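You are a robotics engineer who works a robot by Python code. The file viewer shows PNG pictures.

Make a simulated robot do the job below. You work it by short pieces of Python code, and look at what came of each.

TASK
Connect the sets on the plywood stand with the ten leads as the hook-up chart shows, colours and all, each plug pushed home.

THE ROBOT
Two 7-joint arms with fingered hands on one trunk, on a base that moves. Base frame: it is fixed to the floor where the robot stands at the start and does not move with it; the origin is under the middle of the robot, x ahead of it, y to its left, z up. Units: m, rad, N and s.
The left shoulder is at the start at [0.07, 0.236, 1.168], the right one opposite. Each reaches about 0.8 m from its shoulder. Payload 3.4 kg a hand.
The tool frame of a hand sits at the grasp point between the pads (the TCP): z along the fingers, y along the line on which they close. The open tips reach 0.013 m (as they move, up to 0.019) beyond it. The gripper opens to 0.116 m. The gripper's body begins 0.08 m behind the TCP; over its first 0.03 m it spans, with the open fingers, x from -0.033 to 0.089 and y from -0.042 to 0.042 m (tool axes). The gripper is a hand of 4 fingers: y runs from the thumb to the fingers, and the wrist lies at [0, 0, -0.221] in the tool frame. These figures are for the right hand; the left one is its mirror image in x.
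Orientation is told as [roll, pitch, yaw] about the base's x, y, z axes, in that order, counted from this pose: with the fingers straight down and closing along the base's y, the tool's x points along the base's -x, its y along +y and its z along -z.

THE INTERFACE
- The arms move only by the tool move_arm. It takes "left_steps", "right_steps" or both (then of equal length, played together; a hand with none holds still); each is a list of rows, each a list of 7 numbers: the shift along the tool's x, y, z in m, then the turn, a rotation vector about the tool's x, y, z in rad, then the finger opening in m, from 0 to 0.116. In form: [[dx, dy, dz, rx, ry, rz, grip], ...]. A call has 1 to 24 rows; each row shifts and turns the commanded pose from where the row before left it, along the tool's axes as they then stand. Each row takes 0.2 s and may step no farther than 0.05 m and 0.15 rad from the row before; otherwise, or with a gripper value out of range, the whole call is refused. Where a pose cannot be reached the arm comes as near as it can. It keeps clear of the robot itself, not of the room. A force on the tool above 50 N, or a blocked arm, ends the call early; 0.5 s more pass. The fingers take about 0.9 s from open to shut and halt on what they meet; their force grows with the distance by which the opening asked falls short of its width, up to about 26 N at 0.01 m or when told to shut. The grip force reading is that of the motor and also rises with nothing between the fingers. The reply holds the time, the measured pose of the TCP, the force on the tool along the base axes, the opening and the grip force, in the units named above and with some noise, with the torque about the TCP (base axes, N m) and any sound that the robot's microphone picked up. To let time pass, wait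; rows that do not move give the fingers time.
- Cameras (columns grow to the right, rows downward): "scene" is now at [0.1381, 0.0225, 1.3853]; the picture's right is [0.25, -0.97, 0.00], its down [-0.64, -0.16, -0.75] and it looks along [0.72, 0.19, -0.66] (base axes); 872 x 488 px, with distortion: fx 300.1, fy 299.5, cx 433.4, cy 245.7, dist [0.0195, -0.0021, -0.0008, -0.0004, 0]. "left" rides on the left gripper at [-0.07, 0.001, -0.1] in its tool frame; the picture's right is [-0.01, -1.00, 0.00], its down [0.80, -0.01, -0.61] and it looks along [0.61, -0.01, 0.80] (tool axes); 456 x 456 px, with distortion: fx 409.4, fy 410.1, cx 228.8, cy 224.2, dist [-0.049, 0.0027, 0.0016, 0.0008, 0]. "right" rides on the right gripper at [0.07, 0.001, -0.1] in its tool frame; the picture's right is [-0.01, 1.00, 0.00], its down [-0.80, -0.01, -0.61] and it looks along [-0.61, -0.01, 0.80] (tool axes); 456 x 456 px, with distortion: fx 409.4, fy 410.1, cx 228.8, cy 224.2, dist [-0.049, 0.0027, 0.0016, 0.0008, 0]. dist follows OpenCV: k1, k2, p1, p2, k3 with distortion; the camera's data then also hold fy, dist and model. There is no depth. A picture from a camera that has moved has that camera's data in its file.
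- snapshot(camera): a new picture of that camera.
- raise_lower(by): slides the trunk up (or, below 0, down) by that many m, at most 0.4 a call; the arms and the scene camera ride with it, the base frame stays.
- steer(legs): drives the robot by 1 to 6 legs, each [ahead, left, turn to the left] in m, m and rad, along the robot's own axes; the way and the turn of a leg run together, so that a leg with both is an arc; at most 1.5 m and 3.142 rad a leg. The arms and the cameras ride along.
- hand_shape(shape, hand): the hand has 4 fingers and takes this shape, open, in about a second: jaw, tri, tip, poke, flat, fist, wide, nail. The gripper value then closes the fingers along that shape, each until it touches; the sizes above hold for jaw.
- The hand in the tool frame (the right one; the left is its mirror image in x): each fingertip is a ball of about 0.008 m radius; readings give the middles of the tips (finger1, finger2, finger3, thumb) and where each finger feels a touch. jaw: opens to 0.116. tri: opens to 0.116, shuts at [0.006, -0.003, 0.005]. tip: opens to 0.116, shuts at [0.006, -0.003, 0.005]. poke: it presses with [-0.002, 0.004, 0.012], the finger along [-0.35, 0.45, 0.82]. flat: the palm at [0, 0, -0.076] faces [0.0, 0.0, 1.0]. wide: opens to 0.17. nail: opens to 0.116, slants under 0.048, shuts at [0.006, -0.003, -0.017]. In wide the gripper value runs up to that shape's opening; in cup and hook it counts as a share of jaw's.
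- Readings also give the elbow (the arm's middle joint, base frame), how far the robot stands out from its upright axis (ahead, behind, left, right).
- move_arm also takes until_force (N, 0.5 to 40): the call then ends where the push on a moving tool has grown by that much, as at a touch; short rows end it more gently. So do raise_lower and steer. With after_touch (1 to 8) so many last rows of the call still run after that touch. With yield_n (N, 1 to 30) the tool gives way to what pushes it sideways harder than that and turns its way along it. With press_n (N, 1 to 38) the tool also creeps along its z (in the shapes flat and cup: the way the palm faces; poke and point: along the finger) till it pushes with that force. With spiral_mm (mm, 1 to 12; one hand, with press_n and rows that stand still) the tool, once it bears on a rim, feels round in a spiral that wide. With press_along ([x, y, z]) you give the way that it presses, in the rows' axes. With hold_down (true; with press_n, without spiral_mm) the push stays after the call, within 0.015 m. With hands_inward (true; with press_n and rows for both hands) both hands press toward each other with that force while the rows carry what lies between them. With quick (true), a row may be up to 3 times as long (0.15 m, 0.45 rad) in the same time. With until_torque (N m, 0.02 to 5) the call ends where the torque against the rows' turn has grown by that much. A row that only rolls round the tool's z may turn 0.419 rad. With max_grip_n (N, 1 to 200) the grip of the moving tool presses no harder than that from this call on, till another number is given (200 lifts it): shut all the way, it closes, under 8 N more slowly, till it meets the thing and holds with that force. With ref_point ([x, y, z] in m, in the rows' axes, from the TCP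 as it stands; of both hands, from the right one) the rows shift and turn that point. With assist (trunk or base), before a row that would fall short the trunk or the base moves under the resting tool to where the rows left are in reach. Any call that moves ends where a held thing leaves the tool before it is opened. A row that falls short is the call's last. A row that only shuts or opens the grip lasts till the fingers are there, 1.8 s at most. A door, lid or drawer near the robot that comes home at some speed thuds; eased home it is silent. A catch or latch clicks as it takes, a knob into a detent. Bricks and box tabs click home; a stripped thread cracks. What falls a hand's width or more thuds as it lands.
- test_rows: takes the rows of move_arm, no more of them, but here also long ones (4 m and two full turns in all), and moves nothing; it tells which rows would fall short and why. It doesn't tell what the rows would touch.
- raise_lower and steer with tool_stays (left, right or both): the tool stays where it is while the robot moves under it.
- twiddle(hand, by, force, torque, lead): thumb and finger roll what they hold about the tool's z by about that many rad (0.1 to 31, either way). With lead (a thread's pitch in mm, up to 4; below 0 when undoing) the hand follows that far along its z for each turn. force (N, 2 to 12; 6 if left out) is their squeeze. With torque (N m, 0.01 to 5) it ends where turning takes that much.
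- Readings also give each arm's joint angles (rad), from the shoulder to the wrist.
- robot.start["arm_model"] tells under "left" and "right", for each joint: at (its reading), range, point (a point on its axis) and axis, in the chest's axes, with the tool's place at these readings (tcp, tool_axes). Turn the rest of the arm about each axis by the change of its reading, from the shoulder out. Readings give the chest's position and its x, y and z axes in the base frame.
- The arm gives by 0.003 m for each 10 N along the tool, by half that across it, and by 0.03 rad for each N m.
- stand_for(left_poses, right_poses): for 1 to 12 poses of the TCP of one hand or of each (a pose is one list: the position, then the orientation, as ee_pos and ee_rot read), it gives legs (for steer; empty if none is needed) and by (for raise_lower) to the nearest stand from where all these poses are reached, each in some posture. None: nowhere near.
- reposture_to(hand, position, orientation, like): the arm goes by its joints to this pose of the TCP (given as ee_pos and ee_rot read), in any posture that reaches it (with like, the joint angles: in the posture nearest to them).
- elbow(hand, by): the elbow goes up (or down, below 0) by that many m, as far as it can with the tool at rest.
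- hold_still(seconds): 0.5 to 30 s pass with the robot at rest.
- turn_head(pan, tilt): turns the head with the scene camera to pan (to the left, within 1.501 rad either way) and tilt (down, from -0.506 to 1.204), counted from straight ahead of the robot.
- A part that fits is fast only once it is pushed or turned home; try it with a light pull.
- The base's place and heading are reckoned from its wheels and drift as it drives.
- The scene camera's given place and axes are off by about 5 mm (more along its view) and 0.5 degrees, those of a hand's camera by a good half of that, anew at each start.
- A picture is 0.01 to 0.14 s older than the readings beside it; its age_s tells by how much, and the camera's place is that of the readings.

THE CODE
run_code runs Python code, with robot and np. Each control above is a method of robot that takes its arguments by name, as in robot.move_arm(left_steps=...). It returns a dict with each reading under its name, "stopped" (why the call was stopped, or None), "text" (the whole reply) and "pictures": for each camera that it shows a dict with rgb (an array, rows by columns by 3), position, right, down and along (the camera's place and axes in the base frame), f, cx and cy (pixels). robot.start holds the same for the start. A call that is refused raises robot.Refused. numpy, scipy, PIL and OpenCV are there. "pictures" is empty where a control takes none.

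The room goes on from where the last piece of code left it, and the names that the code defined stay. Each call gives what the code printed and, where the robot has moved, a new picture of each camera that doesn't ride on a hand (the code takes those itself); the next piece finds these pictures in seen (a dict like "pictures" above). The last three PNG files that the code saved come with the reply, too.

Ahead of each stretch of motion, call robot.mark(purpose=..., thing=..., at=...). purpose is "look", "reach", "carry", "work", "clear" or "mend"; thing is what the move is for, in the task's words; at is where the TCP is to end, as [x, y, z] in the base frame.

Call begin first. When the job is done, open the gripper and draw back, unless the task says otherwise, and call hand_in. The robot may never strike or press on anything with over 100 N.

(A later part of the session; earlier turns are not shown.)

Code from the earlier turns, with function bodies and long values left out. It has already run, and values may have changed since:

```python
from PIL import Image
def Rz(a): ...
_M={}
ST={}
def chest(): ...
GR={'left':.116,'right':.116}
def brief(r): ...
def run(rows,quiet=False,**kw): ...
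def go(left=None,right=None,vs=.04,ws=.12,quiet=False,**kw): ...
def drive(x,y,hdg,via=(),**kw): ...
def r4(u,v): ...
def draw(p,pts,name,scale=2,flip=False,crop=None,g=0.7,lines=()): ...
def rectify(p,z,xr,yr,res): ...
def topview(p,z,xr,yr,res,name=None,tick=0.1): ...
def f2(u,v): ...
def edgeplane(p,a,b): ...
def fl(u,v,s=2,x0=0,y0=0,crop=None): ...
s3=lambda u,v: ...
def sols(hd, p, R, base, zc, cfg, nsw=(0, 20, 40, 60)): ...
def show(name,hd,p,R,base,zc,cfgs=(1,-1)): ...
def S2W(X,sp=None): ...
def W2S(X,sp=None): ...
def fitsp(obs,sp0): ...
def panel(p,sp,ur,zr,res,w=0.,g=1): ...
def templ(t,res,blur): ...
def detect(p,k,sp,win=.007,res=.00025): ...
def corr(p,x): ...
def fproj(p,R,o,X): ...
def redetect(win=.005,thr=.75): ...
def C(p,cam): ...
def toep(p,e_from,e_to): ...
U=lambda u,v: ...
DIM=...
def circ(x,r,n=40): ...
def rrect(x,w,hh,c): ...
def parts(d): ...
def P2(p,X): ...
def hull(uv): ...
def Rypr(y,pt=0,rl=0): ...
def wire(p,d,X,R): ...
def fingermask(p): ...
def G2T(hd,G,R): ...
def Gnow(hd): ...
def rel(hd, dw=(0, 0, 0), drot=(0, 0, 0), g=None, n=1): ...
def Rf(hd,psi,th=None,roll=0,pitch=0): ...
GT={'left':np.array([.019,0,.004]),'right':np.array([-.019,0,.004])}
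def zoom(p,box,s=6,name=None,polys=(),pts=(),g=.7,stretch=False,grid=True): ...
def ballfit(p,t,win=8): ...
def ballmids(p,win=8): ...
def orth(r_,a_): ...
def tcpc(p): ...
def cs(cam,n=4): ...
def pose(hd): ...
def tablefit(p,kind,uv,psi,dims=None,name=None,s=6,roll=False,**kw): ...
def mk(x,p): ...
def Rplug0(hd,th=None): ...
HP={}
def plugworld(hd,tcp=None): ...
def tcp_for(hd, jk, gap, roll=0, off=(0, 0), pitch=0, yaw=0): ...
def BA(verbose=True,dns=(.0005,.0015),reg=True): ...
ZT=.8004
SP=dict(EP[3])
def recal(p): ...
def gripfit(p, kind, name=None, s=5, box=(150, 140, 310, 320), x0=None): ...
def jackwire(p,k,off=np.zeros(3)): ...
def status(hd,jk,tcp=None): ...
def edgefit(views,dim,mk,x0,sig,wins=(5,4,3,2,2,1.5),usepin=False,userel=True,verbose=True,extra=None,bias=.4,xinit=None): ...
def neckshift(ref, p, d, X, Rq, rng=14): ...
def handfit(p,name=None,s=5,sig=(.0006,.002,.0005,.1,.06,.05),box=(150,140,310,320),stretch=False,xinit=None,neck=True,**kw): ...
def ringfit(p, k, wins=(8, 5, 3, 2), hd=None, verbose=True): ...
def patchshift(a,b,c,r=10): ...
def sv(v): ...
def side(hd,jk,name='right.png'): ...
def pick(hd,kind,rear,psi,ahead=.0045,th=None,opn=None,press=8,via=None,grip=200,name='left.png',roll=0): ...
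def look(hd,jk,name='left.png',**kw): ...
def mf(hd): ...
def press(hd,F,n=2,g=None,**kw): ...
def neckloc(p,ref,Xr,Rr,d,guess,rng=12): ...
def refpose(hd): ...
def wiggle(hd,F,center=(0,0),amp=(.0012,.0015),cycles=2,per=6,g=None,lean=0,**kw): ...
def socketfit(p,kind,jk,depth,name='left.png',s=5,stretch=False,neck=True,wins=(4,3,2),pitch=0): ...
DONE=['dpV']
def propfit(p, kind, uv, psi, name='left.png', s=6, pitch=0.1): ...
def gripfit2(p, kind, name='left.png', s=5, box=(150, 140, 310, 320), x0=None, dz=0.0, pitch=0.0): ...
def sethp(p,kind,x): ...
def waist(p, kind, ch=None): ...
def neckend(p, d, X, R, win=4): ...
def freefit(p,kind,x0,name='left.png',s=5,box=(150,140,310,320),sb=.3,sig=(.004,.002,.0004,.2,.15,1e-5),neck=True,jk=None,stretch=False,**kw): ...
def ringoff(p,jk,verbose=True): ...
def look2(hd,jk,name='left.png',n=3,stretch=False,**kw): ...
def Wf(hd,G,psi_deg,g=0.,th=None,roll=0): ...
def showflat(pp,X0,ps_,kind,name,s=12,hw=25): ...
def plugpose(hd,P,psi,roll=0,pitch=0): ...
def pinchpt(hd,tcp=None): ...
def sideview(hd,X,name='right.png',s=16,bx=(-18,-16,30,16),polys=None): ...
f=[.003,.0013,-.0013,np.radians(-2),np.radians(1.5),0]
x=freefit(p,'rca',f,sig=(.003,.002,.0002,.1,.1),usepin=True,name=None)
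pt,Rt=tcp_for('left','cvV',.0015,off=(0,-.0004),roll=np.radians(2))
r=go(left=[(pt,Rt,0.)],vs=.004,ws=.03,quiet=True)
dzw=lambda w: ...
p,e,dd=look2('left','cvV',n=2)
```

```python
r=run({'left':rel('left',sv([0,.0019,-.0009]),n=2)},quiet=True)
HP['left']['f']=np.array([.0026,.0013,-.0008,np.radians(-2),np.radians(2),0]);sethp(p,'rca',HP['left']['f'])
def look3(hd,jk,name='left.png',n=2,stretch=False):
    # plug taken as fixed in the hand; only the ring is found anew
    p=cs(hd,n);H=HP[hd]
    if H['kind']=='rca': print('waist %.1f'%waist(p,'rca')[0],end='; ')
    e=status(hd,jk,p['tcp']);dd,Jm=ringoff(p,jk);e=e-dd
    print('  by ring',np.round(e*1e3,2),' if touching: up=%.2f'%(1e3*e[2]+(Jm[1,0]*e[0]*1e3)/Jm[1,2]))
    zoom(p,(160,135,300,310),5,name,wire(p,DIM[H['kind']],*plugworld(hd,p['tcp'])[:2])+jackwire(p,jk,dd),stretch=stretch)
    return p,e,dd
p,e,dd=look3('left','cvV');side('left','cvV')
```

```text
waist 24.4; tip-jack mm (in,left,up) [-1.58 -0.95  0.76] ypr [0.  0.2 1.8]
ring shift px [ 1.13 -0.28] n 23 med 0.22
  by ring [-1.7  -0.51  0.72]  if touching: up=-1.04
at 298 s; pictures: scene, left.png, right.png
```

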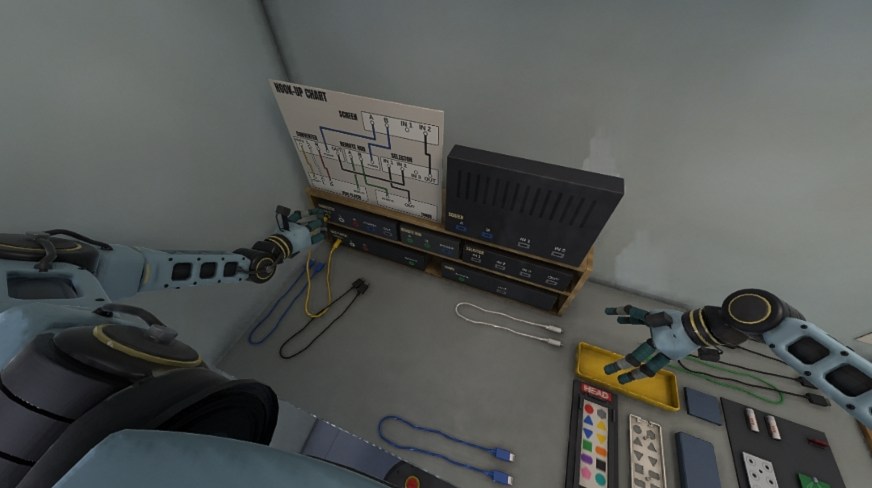

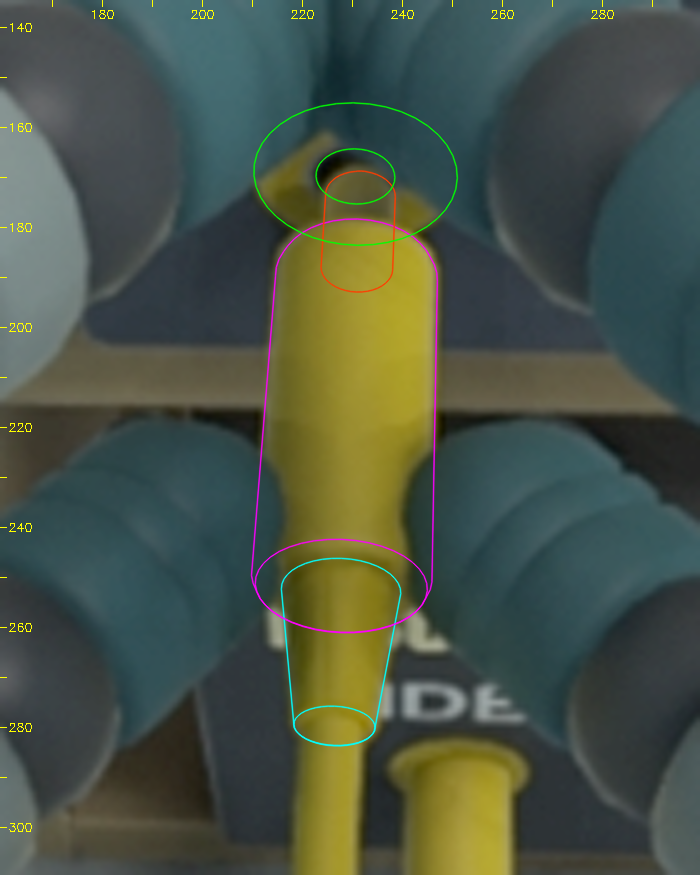

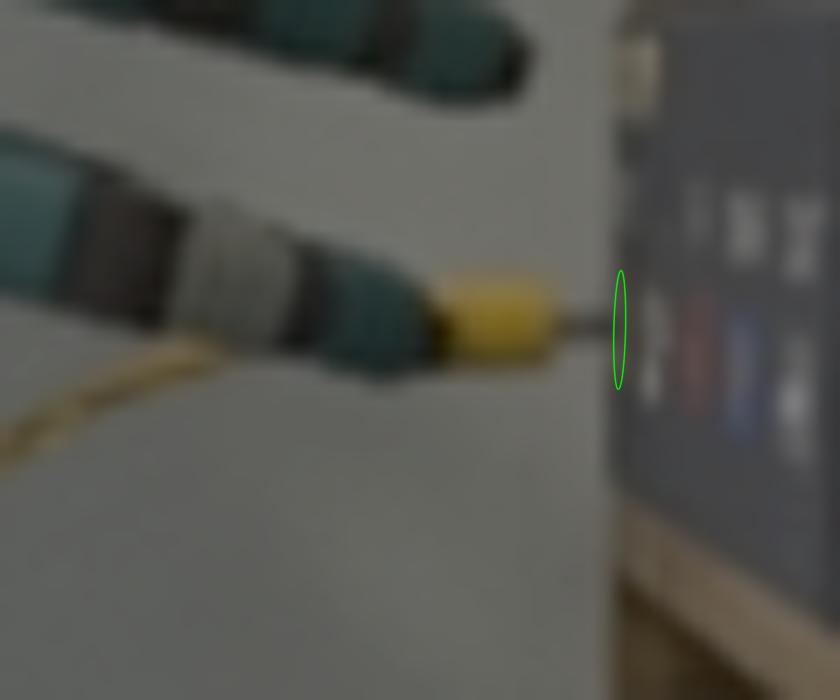

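```python
rows=rel('left',sv([.0007,.0006,-.0001]))+rel('left',sv([.007,0,0]),n=5)
r=run({'left':rows},until_force=3)
p,e,dd=look3('left','cvV');side('left','cvV')
```

```text
t=302.0 stopped=stopped in row 6 (left hand): the force on the tool changed by as much as was asked; the commanded pose now lies on the row's line, as far along as the tool got
 l p=[0.786, 0.4952, 0.9556] e=[0.103, -1.286, 0.016] F=[-0.9, -0.5, -0.9] gap=0.0000 gf=10.0 elb=[0.3697, 0.4286, 1.2468] q=[0.3, 1.4, -1.13, 1.38, -1.48, -0.57, -1.69]
 r p=[0.7883, -0.2626, 0.9216] e=[0.003, -0.524, 1.657] F=[-0.4, -0.7, 0.1] gap=0.1159 gf=0.1 elb=[0.5351, -0.4852, 1.219] q=[1.1, 0.8, -1.48, 1.27, 1.87, -1.08, -2.95]
  >> left_touch: [-, [0.0207, 0.0072, 0.0047], [0.0194, -0.0059, 0.005], -] | left joints allow a turn about the tool's z of: [1.222, -4.712] | stopped in row 6 (left hand): the force on the tool changed by as much as was asked; the commanded pose now lies on the row's line, as far along as the tool got
waist 24.1; tip-jack mm (in,left,up) [ 2.16 -0.28 -0.62] ypr [0.1 0.2 1.8]
ring shift px [1.32 0.1 ] n 28 med 0.24
  by ring [ 2.18  0.23 -0.6 ]  if touching: up=1.70
at 304 s; pictures: scene, left.png, right.png
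```

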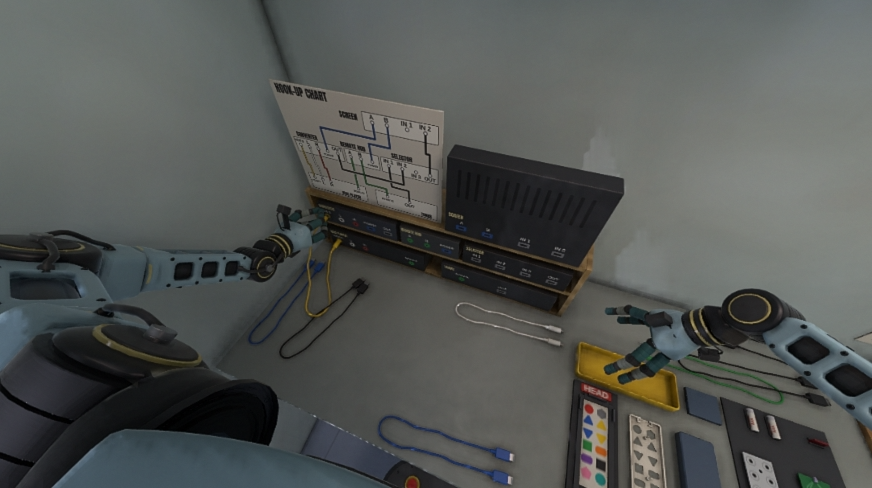

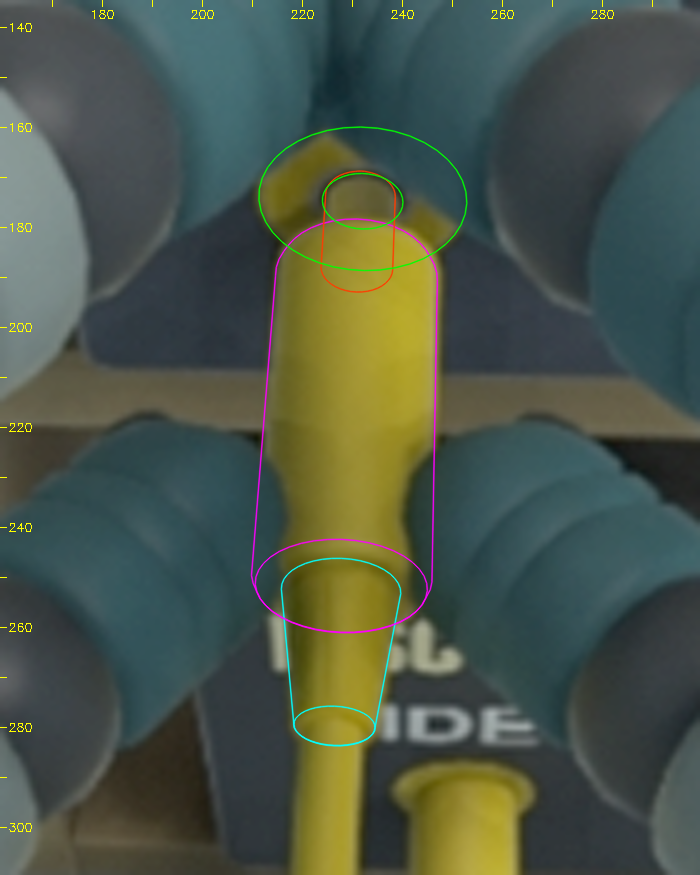

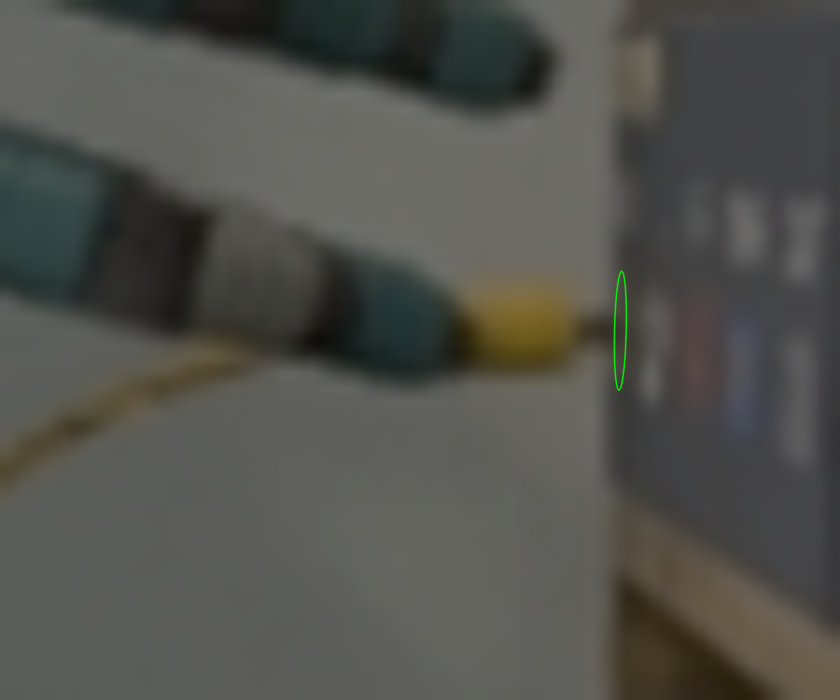

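```python
r=run({'left':[[0,0,0,0,0,0,0.]]},max_grip_n=200,quiet=True)
r=press('left',7,n=4)
p,e,dd=look3('left','cvV');side('left','cvV')
```

```text
t=308.0 stopped=None
 l p=[0.7864, 0.495, 0.9551] e=[0.102, -1.283, 0.014] F=[-5.9, -2.7, -0.7] gap=0.0000 gf=25.4 elb=[0.3755, 0.4305, 1.2454] q=[0.3, 1.4, -1.13, 1.38, -1.48, -0.56, -1.69]
 r p=[0.7878, -0.2627, 0.9219] e=[0.003, -0.524, 1.657] F=[-0.6, -0.3, 0.1] gap=0.1159 gf=0.2 elb=[0.5351, -0.4867, 1.2222] q=[1.1, 0.8, -1.48, 1.27, 1.87, -1.08, -2.95]
  >> left_mean force: [-3.08, -0.86, -0.53] | left_touch: [-, [0.0182, 0.0077, 0.0051], [0.0188, -0.0053, 0.005], -] | right_mean force: [0.09, 0.03, 0.23] | left joints allow a turn about the tool's z of: [1.222, -4.712]
waist 19.9; tip-jack mm (in,left,up) [ 2.34  0.94 -0.37] ypr [0.  0.5 1.8]
ring shift px [-1.48  0.84] n 26 med 0.24
  by ring [ 2.66  0.38 -0.23]  if touching: up=2.62
at 310 s; pictures: scene, left.png, right.png
```

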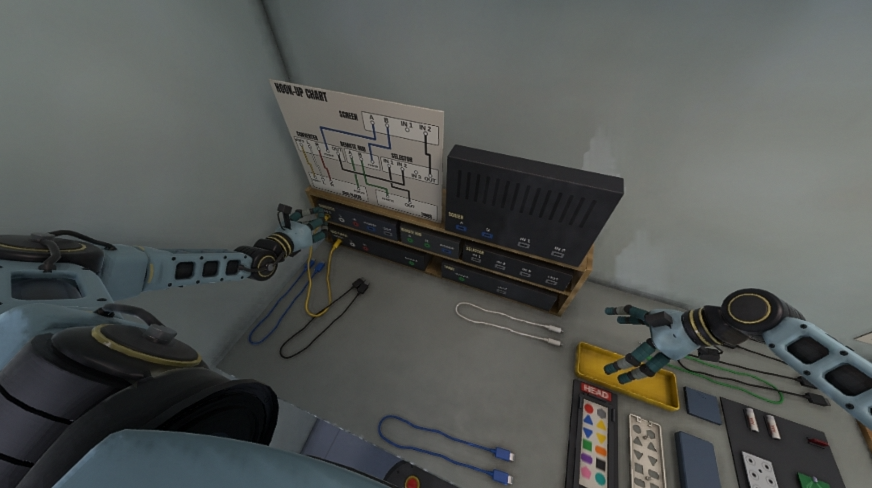

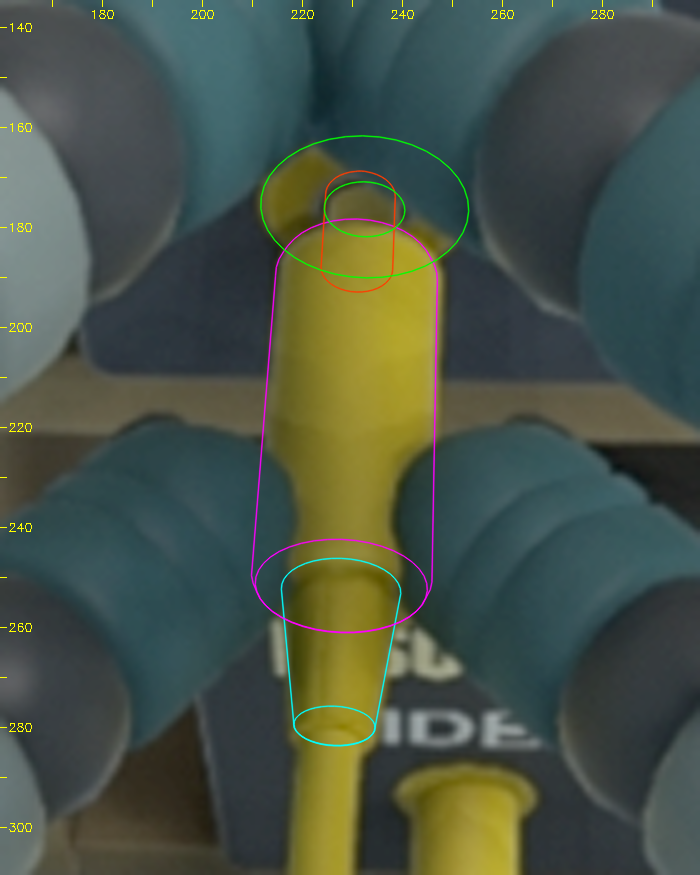

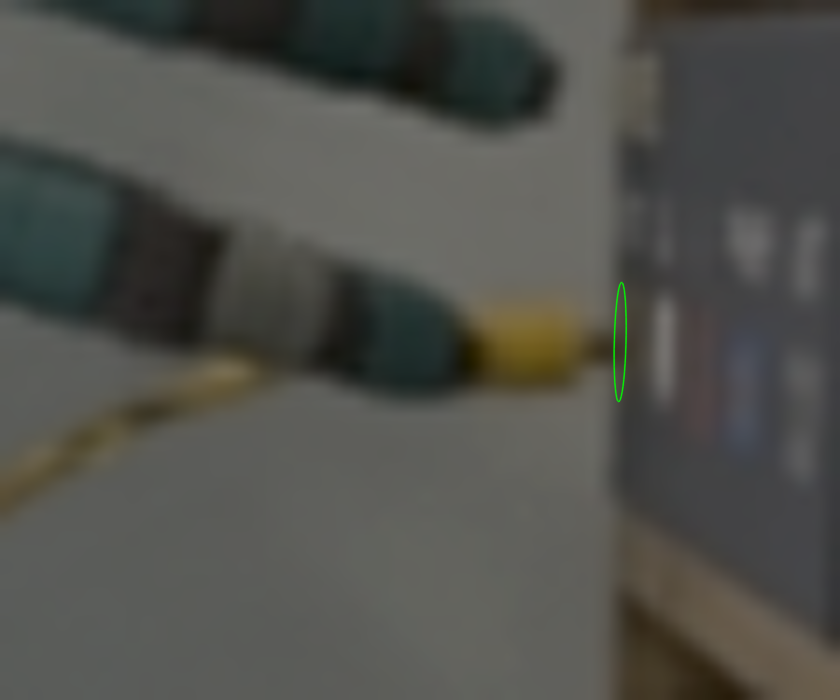

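```python
r=wiggle('left',9,center=(-.0002,-.0002),amp=(.001,.001),cycles=1)
p,e,dd=look3('left','cvV');side('left','cvV')
```

```text
t=314.1 stopped=None
 l p=[0.7881, 0.4937, 0.9565] e=[0.104, -1.281, 0.014] F=[-7.9, -0.8, -0.1] gap=0.0000 gf=25.5 elb=[0.3721, 0.425, 1.2436] q=[0.31, 1.39, -1.13, 1.37, -1.48, -0.54, -1.69]
 r p=[0.7886, -0.2621, 0.9221] e=[0.003, -0.524, 1.657] F=[0.2, -0.3, -0.6] gap=0.1159 gf=0.0 elb=[0.5342, -0.4838, 1.217] q=[1.1, 0.8, -1.48, 1.27, 1.87, -1.09, -2.95]
  >> left_touch: [-, [0.019, 0.0069, 0.0034], [0.0187, -0.0052, 0.0053], -] | left joints allow a turn about the tool's z of: [1.222, -4.712]
waist 19.8; tip-jack mm (in,left,up) [ 4.23  0.43 -1.56] ypr [0.  0.5 1.7]
ring shift px [-0.24  2.65] n 38 med 0.26
  by ring [ 5.19  0.37 -1.12]  if touching: up=4.49
at 316 s; pictures: scene, left.png, right.png
```

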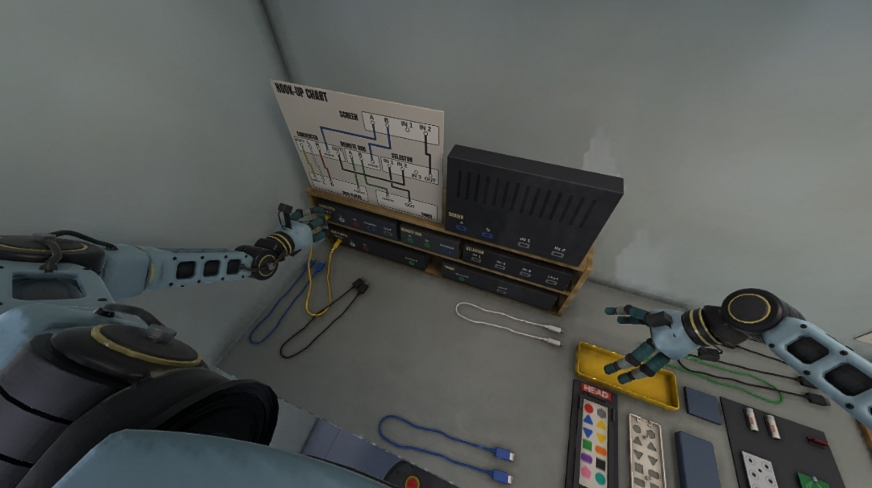

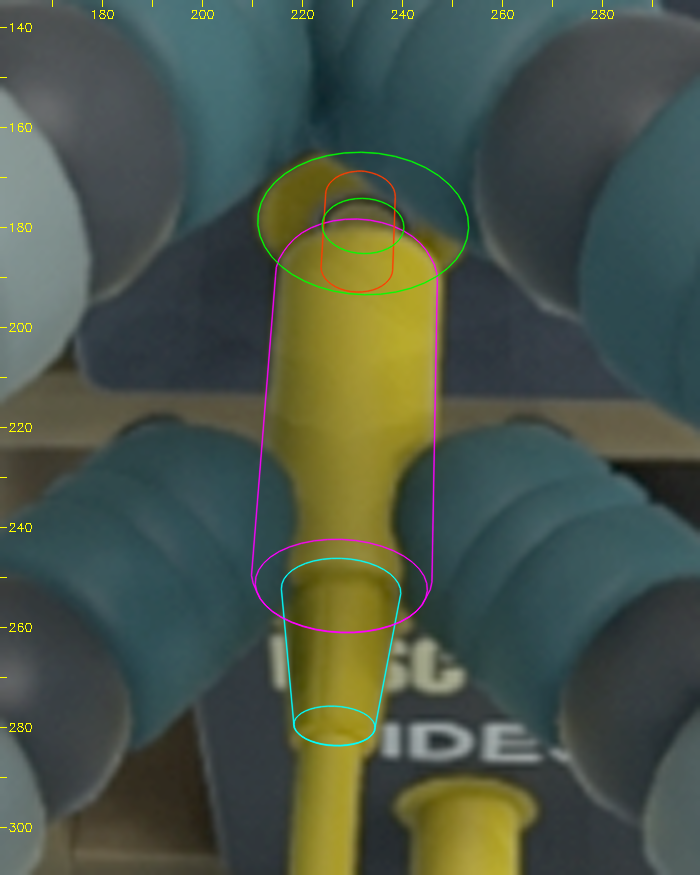

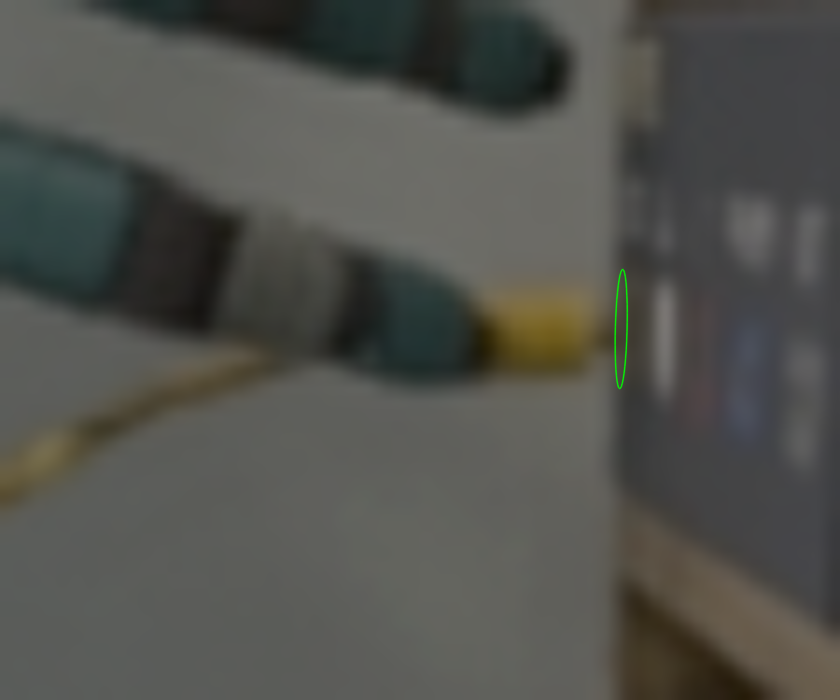

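```python
r=wiggle('left',12,center=(-.0002,.0002),amp=(.001,.001),cycles=2)
p,e,dd=look3('left','cvV');side('left','cvV')
```

```text
t=321.3 stopped=None
 l p=[0.7918, 0.4948, 0.9554] e=[0.105, -1.278, 0.016] F=[-8.7, -1.3, 0.7] gap=0.0000 gf=26.1 elb=[0.3764, 0.4274, 1.2415] q=[0.32, 1.38, -1.12, 1.36, -1.49, -0.53, -1.69]
 r p=[0.7886, -0.2622, 0.9221] e=[0.003, -0.524, 1.657] F=[0.6, -0.1, -0.4] gap=0.1159 gf=0.2 elb=[0.5342, -0.4838, 1.217] q=[1.1, 0.8, -1.48, 1.27, 1.87, -1.08, -2.95]
  >> left_touch: [-, [0.0196, 0.0074, 0.0039], [0.0199, -0.0044, 0.0053], -] | left joints allow a turn about the tool's z of: [1.222, -4.712]
waist 19.6; tip-jack mm (in,left,up) [ 7.19  0.45 -0.44] ypr [0.  0.7 1.9]
ring shift px [-0.98  2.16] n 64 med 0.49
  by ring [ 7.98  0.1  -0.1 ]  if touching: up=8.91
at 323 s; pictures: scene, left.png, right.png
```

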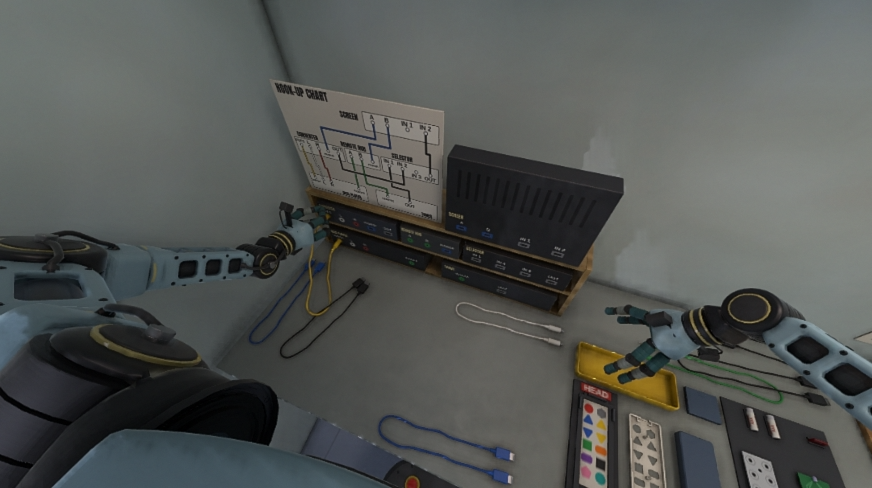

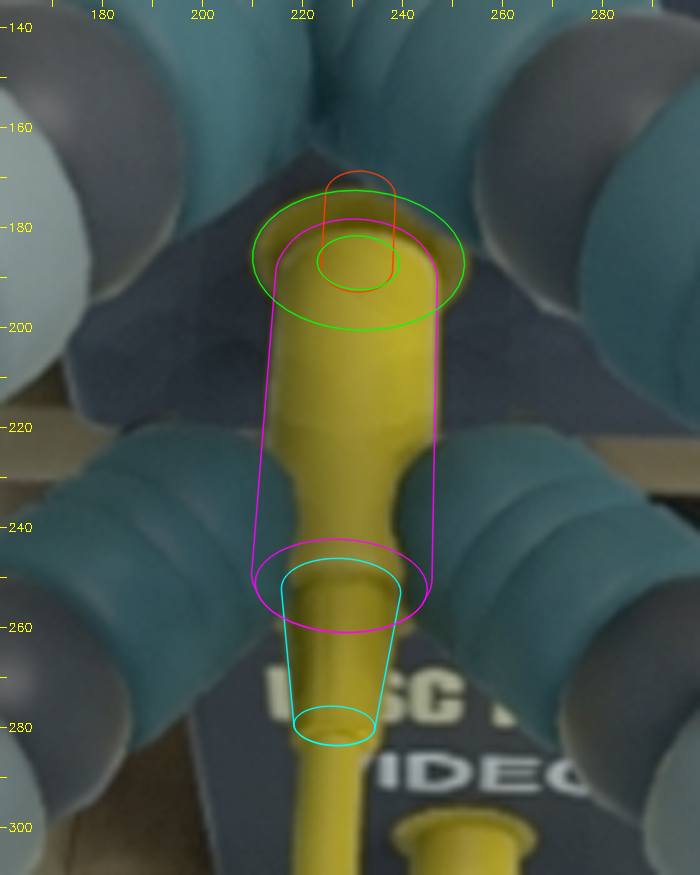

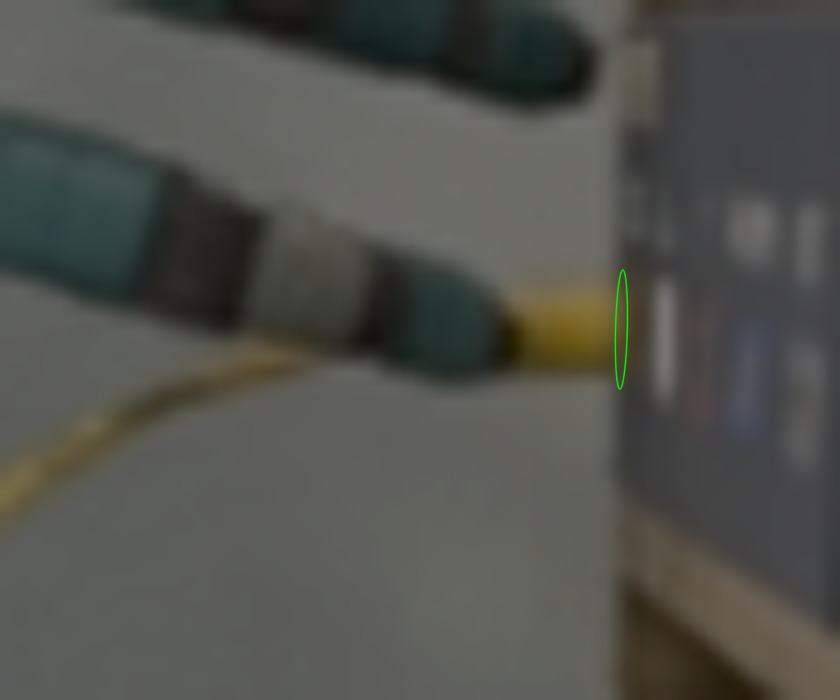

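```python
r=wiggle('left',13,center=(0,0),amp=(.0007,.0007),cycles=1)
r=press('left',13,n=3)
p,e,dd=look3('left','cvV');side('left','cvV')
```

```text
t=327.4 stopped=None
 l p=[0.7929, 0.4949, 0.9558] e=[0.105, -1.276, 0.016] F=[-11.5, -2.2, 0.9] gap=0.0000 gf=26.0 elb=[0.3779, 0.4239, 1.2374] q=[0.32, 1.37, -1.12, 1.35, -1.5, -0.52, -1.69]
 r p=[0.7881, -0.2622, 0.9223] e=[0.001, -0.524, 1.657] F=[-0.3, -0.1, 0.5] gap=0.1159 gf=0.0 elb=[0.5302, -0.4835, 1.2182] q=[1.1, 0.8, -1.48, 1.26, 1.87, -1.09, -2.96]
  >> left_touch: [-, [0.0184, 0.007, 0.0034], [0.0194, -0.005, 0.0051], -] | left joints allow a turn about the tool's z of: [1.222, -4.712] | heard: snap
t=328.5 stopped=None
 l p=[0.793, 0.495, 0.9557] e=[0.106, -1.276, 0.014] F=[-13.1, -2.7, 0.5] gap=0.0000 gf=26.1 elb=[0.3779, 0.4239, 1.2374] q=[0.32, 1.37, -1.12, 1.35, -1.5, -0.52, -1.68]
 r p=[0.7872, -0.2635, 0.9221] e=[0.001, -0.524, 1.657] F=[-1.1, -0.1, 1.2] gap=0.1159 gf=0.2 elb=[0.5357, -0.4847, 1.22] q=[1.1, 0.8, -1.48, 1.26, 1.87, -1.09, -2.96]
  >> left_mean force: [-12.29, -1.8, 1.28] | left_touch: [-, [0.019, 0.0067, 0.0038], [0.0189, -0.0051, 0.0053], -] | right_mean force: [-0.23, 0.03, -0.26] | left joints allow a turn about the tool's z of: [1.222, -4.712]
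waist 19.6; tip-jack mm (in,left,up) [ 9.54 -0.53 -0.62] ypr [-0.   0.8  1.8]
ring shift px [1.93 0.56] n 68 med 0.46
  by ring [ 9.72  0.2  -0.52]  if touching: up=10.77
at 331 s; pictures: scene, left.png, right.png
```

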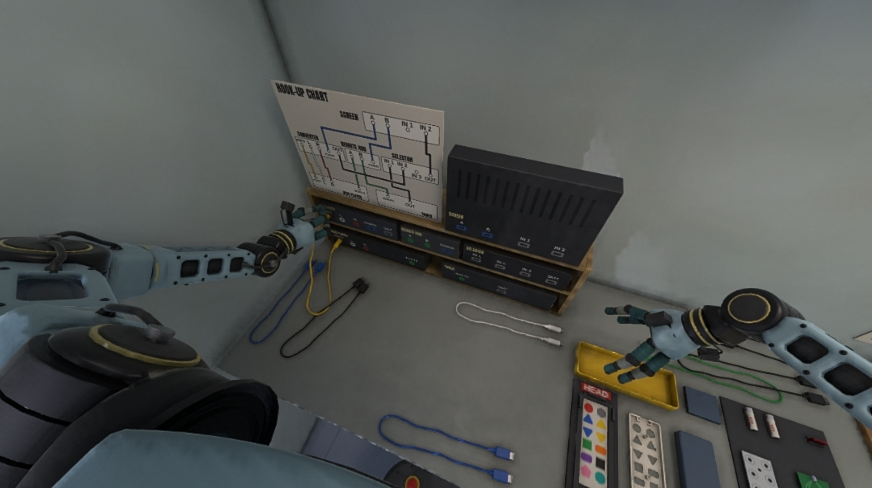

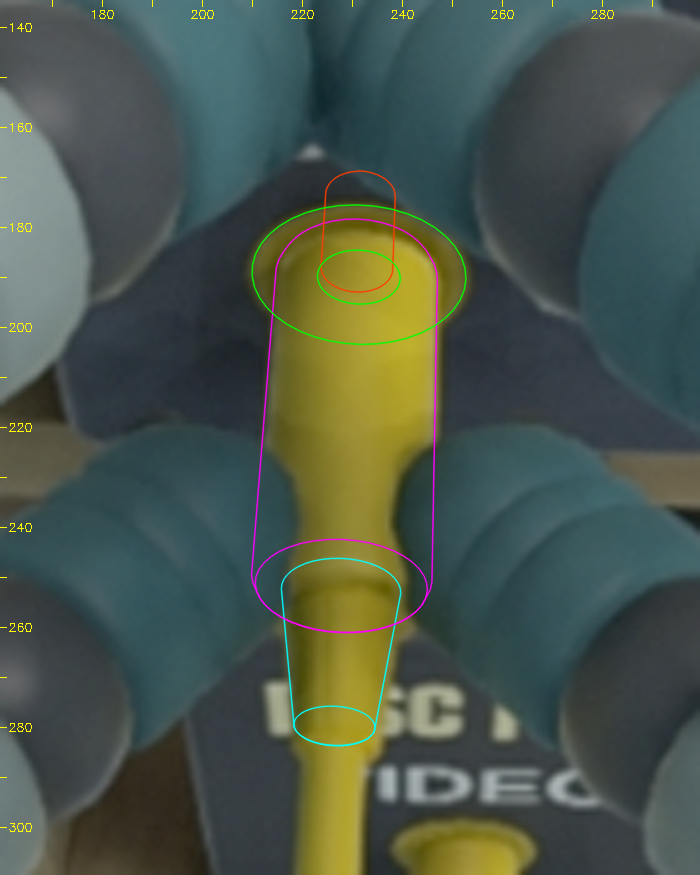

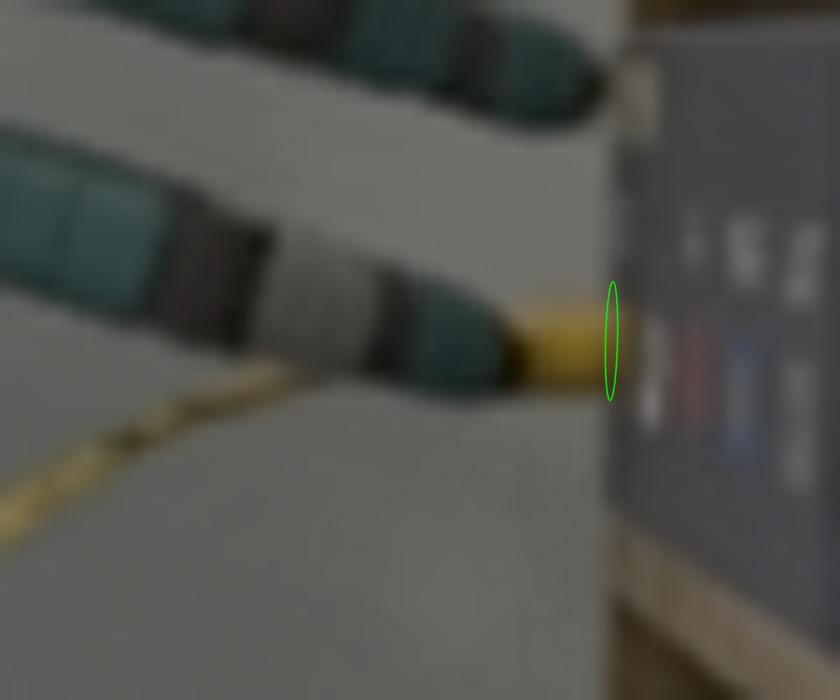

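```python
def tug(hd,F0=13,back=.0012):
    d=F0*.0003+back
    r=run({hd:rel(hd,sv([-d,0,0]),n=3)+[[0,0,0,0,0,0,GR[hd]]]*2},quiet=True)
    f=np.array(r.get(hd+'_mean force',r[hd+'_wrist_force']));print('pull (in,left,up) N',np.round(Rz(-SP['yaw'])@f,1),r['t']);return r
r=tug('left')
p,e,dd=look3('left','cvV')
```

```text
pull (in,left,up) N [-6.5 -1.4  1.6] 333.8
waist 19.6; tip-jack mm (in,left,up) [ 9.05 -0.43 -0.4 ] ypr [-0.   0.7  2. ]
ring shift px [1.53 0.8 ] n 68 med 0.47
  by ring [ 9.33  0.15 -0.26]  if touching: up=10.49
at 334 s; pictures: scene, left.png
```

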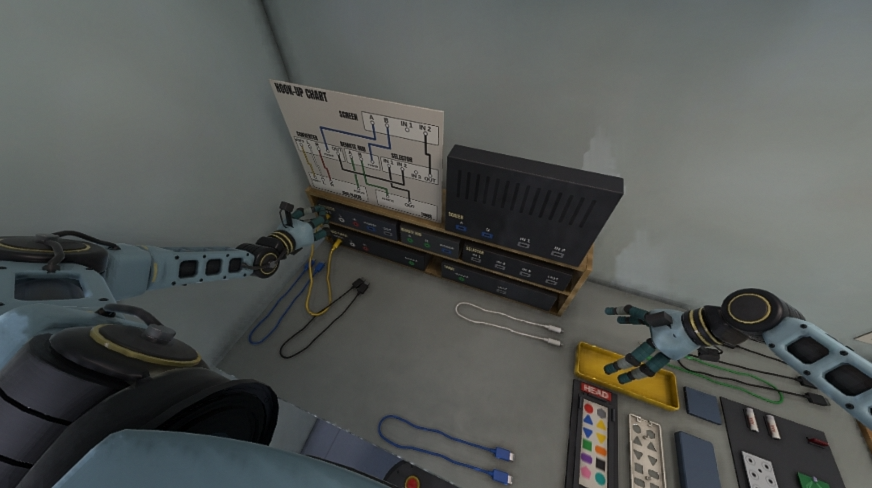

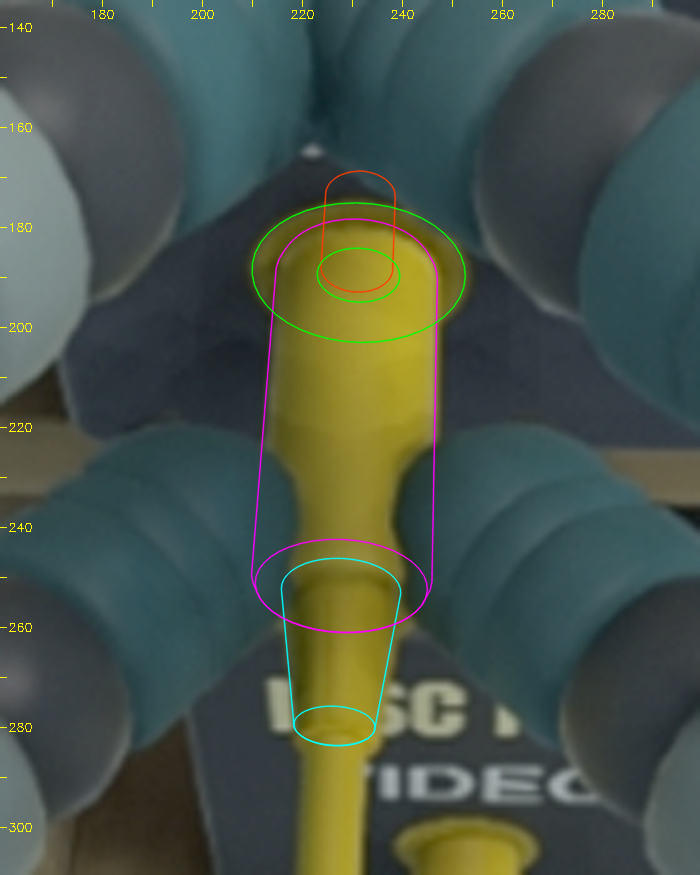

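```python
def tug(hd,F0=13,Fp=2.5,k=1300.):
    d=(F0+Fp)/k
    r=run({hd:rel(hd,sv([-d,0,0]),n=3)+[[0,0,0,0,0,0,GR[hd]]]*2},quiet=True)
    f=Rz(-SP['yaw'])@np.array(r.get(hd+'_mean force',r[hd+'_wrist_force']));print('pull (in,left,up) N',np.round(f,1),r['t'],r.get('heard'));return r,f
r,f=tug('left',6.5)
p,e,dd=look3('left','cvV')
```

```text
pull (in,left,up) N [7.  0.  0.2] 337.4 None
waist 19.4; tip-jack mm (in,left,up) [ 8.24 -0.3  -0.84] ypr [-0.1  0.1  1.9]
ring shift px [0.36 1.38] n 67 med 0.48
  by ring [ 8.73 -0.15 -0.62]  if touching: up=9.12
at 338 s; pictures: scene, left.png
```

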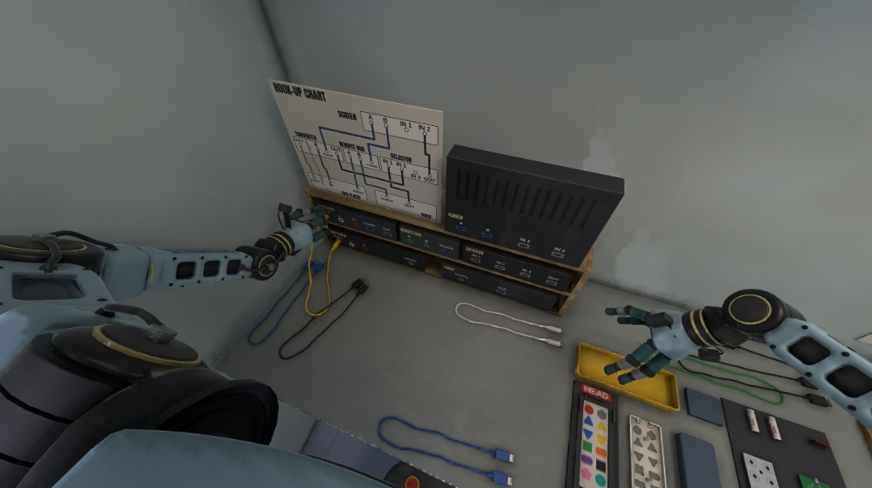

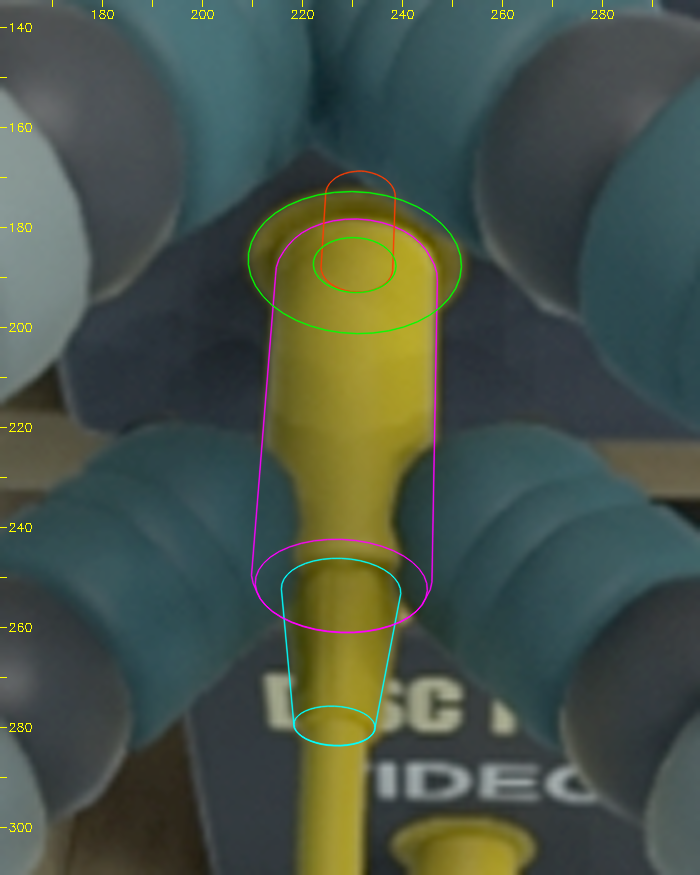

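```python
r=run({'left':rel('left',sv([.008,0,0]),n=2)},quiet=True);print(r['left_wrist_force'])
r=press('left',11,n=3,quiet=True);print(r['left_wrist_force'],r.get('heard'))
p,e,dd=look3('left','cvV',name='a.png')
r=run({'left':rel('left',sv([-.007,0,0]),n=2)},quiet=True);print(r['left_wrist_force'])
robot.mark(purpose='clear',thing='yellow lead',at=(pose('left')[0]+sv([-.05,0,.03])).tolist())
r=run({'left':[[0,0,0,0,0,0,.02]]},quiet=True)
p=cs('left',4);HP['left']['f']=HP['left']['f'];g,x=socketfit(p,'rca','cvV',.0085,neck=False,wins=(2.5,2));HP.pop('left');DONE.append('cvV')
```

```text
[-5.4, -2.9, 0.8]
[-10.1, -3.3, 0.4] None
waist 19.2; tip-jack mm (in,left,up) [ 9.65 -0.25 -1.07] ypr [-0.1  0.9  2. ]
ring shift px [1.74 1.16] n 69 med 0.43
  by ring [10.04  0.4  -0.88]  if touching: up=10.76
[0.6, -1.1, 0.9]
edges 143 med 0.19 outl 0.03 bias 0.02; ring [-1.347   0.8743] DEPTH 8.09 of 8.5 yaw -0.5 pitch 0.0
  G from rear face (ahead,left,up) mm [ 1.77 -0.16  0.21]  G from socket axis [-27.34   0.09   0.21]
at 345 s; pictures: scene, a.png, left.png
```

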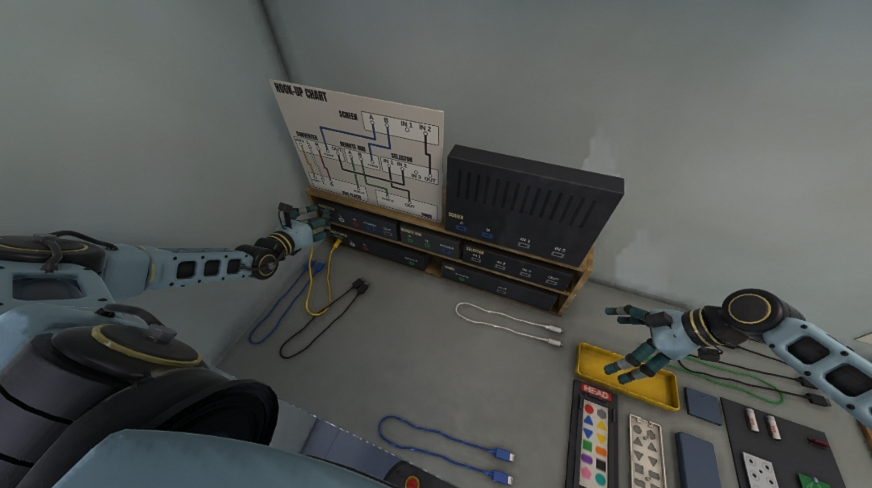

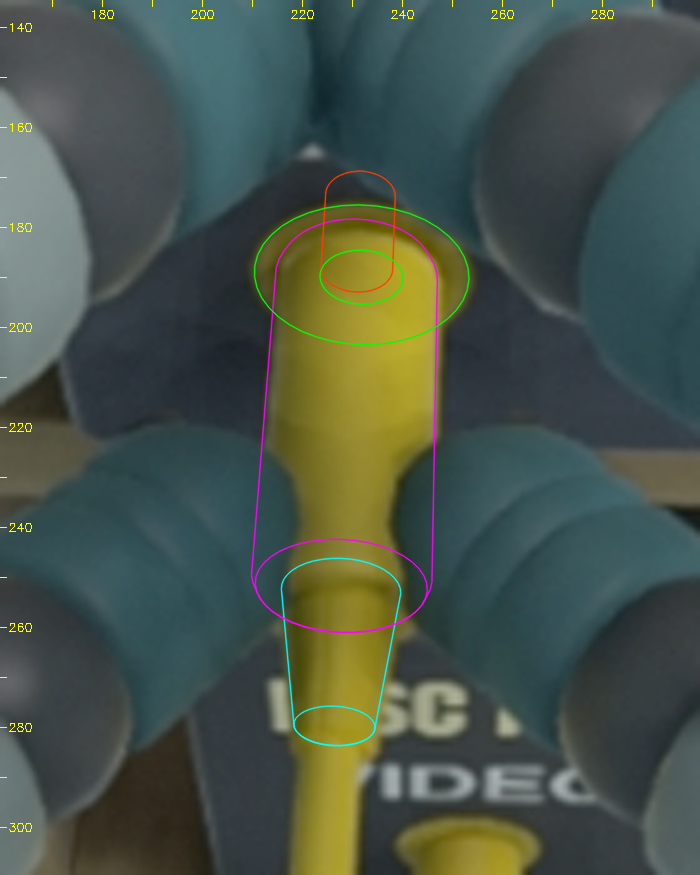

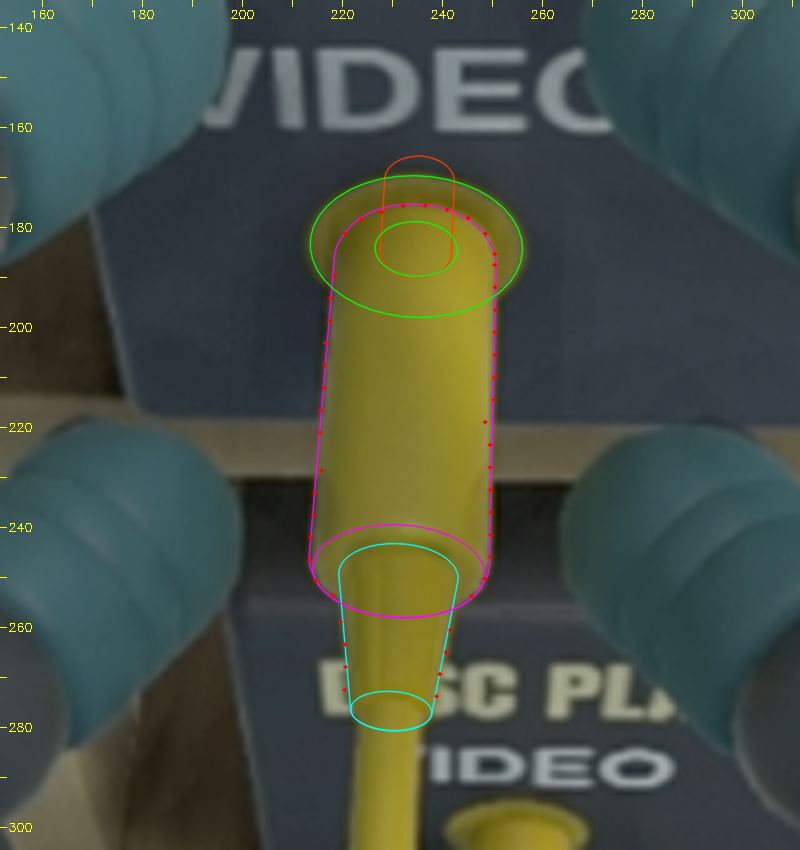

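```python
ps=cs('scene',12);topview(ps,ZT+.003,(.38,.92),(-.30,.58),.0008,'top.png',tick=.05)
B=cs('right',6);topview(B,ZT+.004,(.70,.90),(-.22,.16),.0004,'right.png',tick=.02);print(DONE)
for k in ('left','right'): print(k,np.round(_M[k][5],2).tolist())
print(ST['chest position'])
```

```text
['dpV', 'cvV']
left [[-1.15, 2.97], [-0.4, 2.57], [-2.57, 2.57], [0.03, 2.51], [-2.86, 2.86], [-2.01, 2.01], [-3.0, 3.0]]
right [[-1.15, 2.97], [-0.4, 2.57], [-2.57, 2.57], [0.03, 2.51], [-2.86, 2.86], [-2.01, 2.01], [-3.0, 3.0]]
[0.2753, -0.0732, 1.3101]
at 345 s; pictures: top.png, right.png
```

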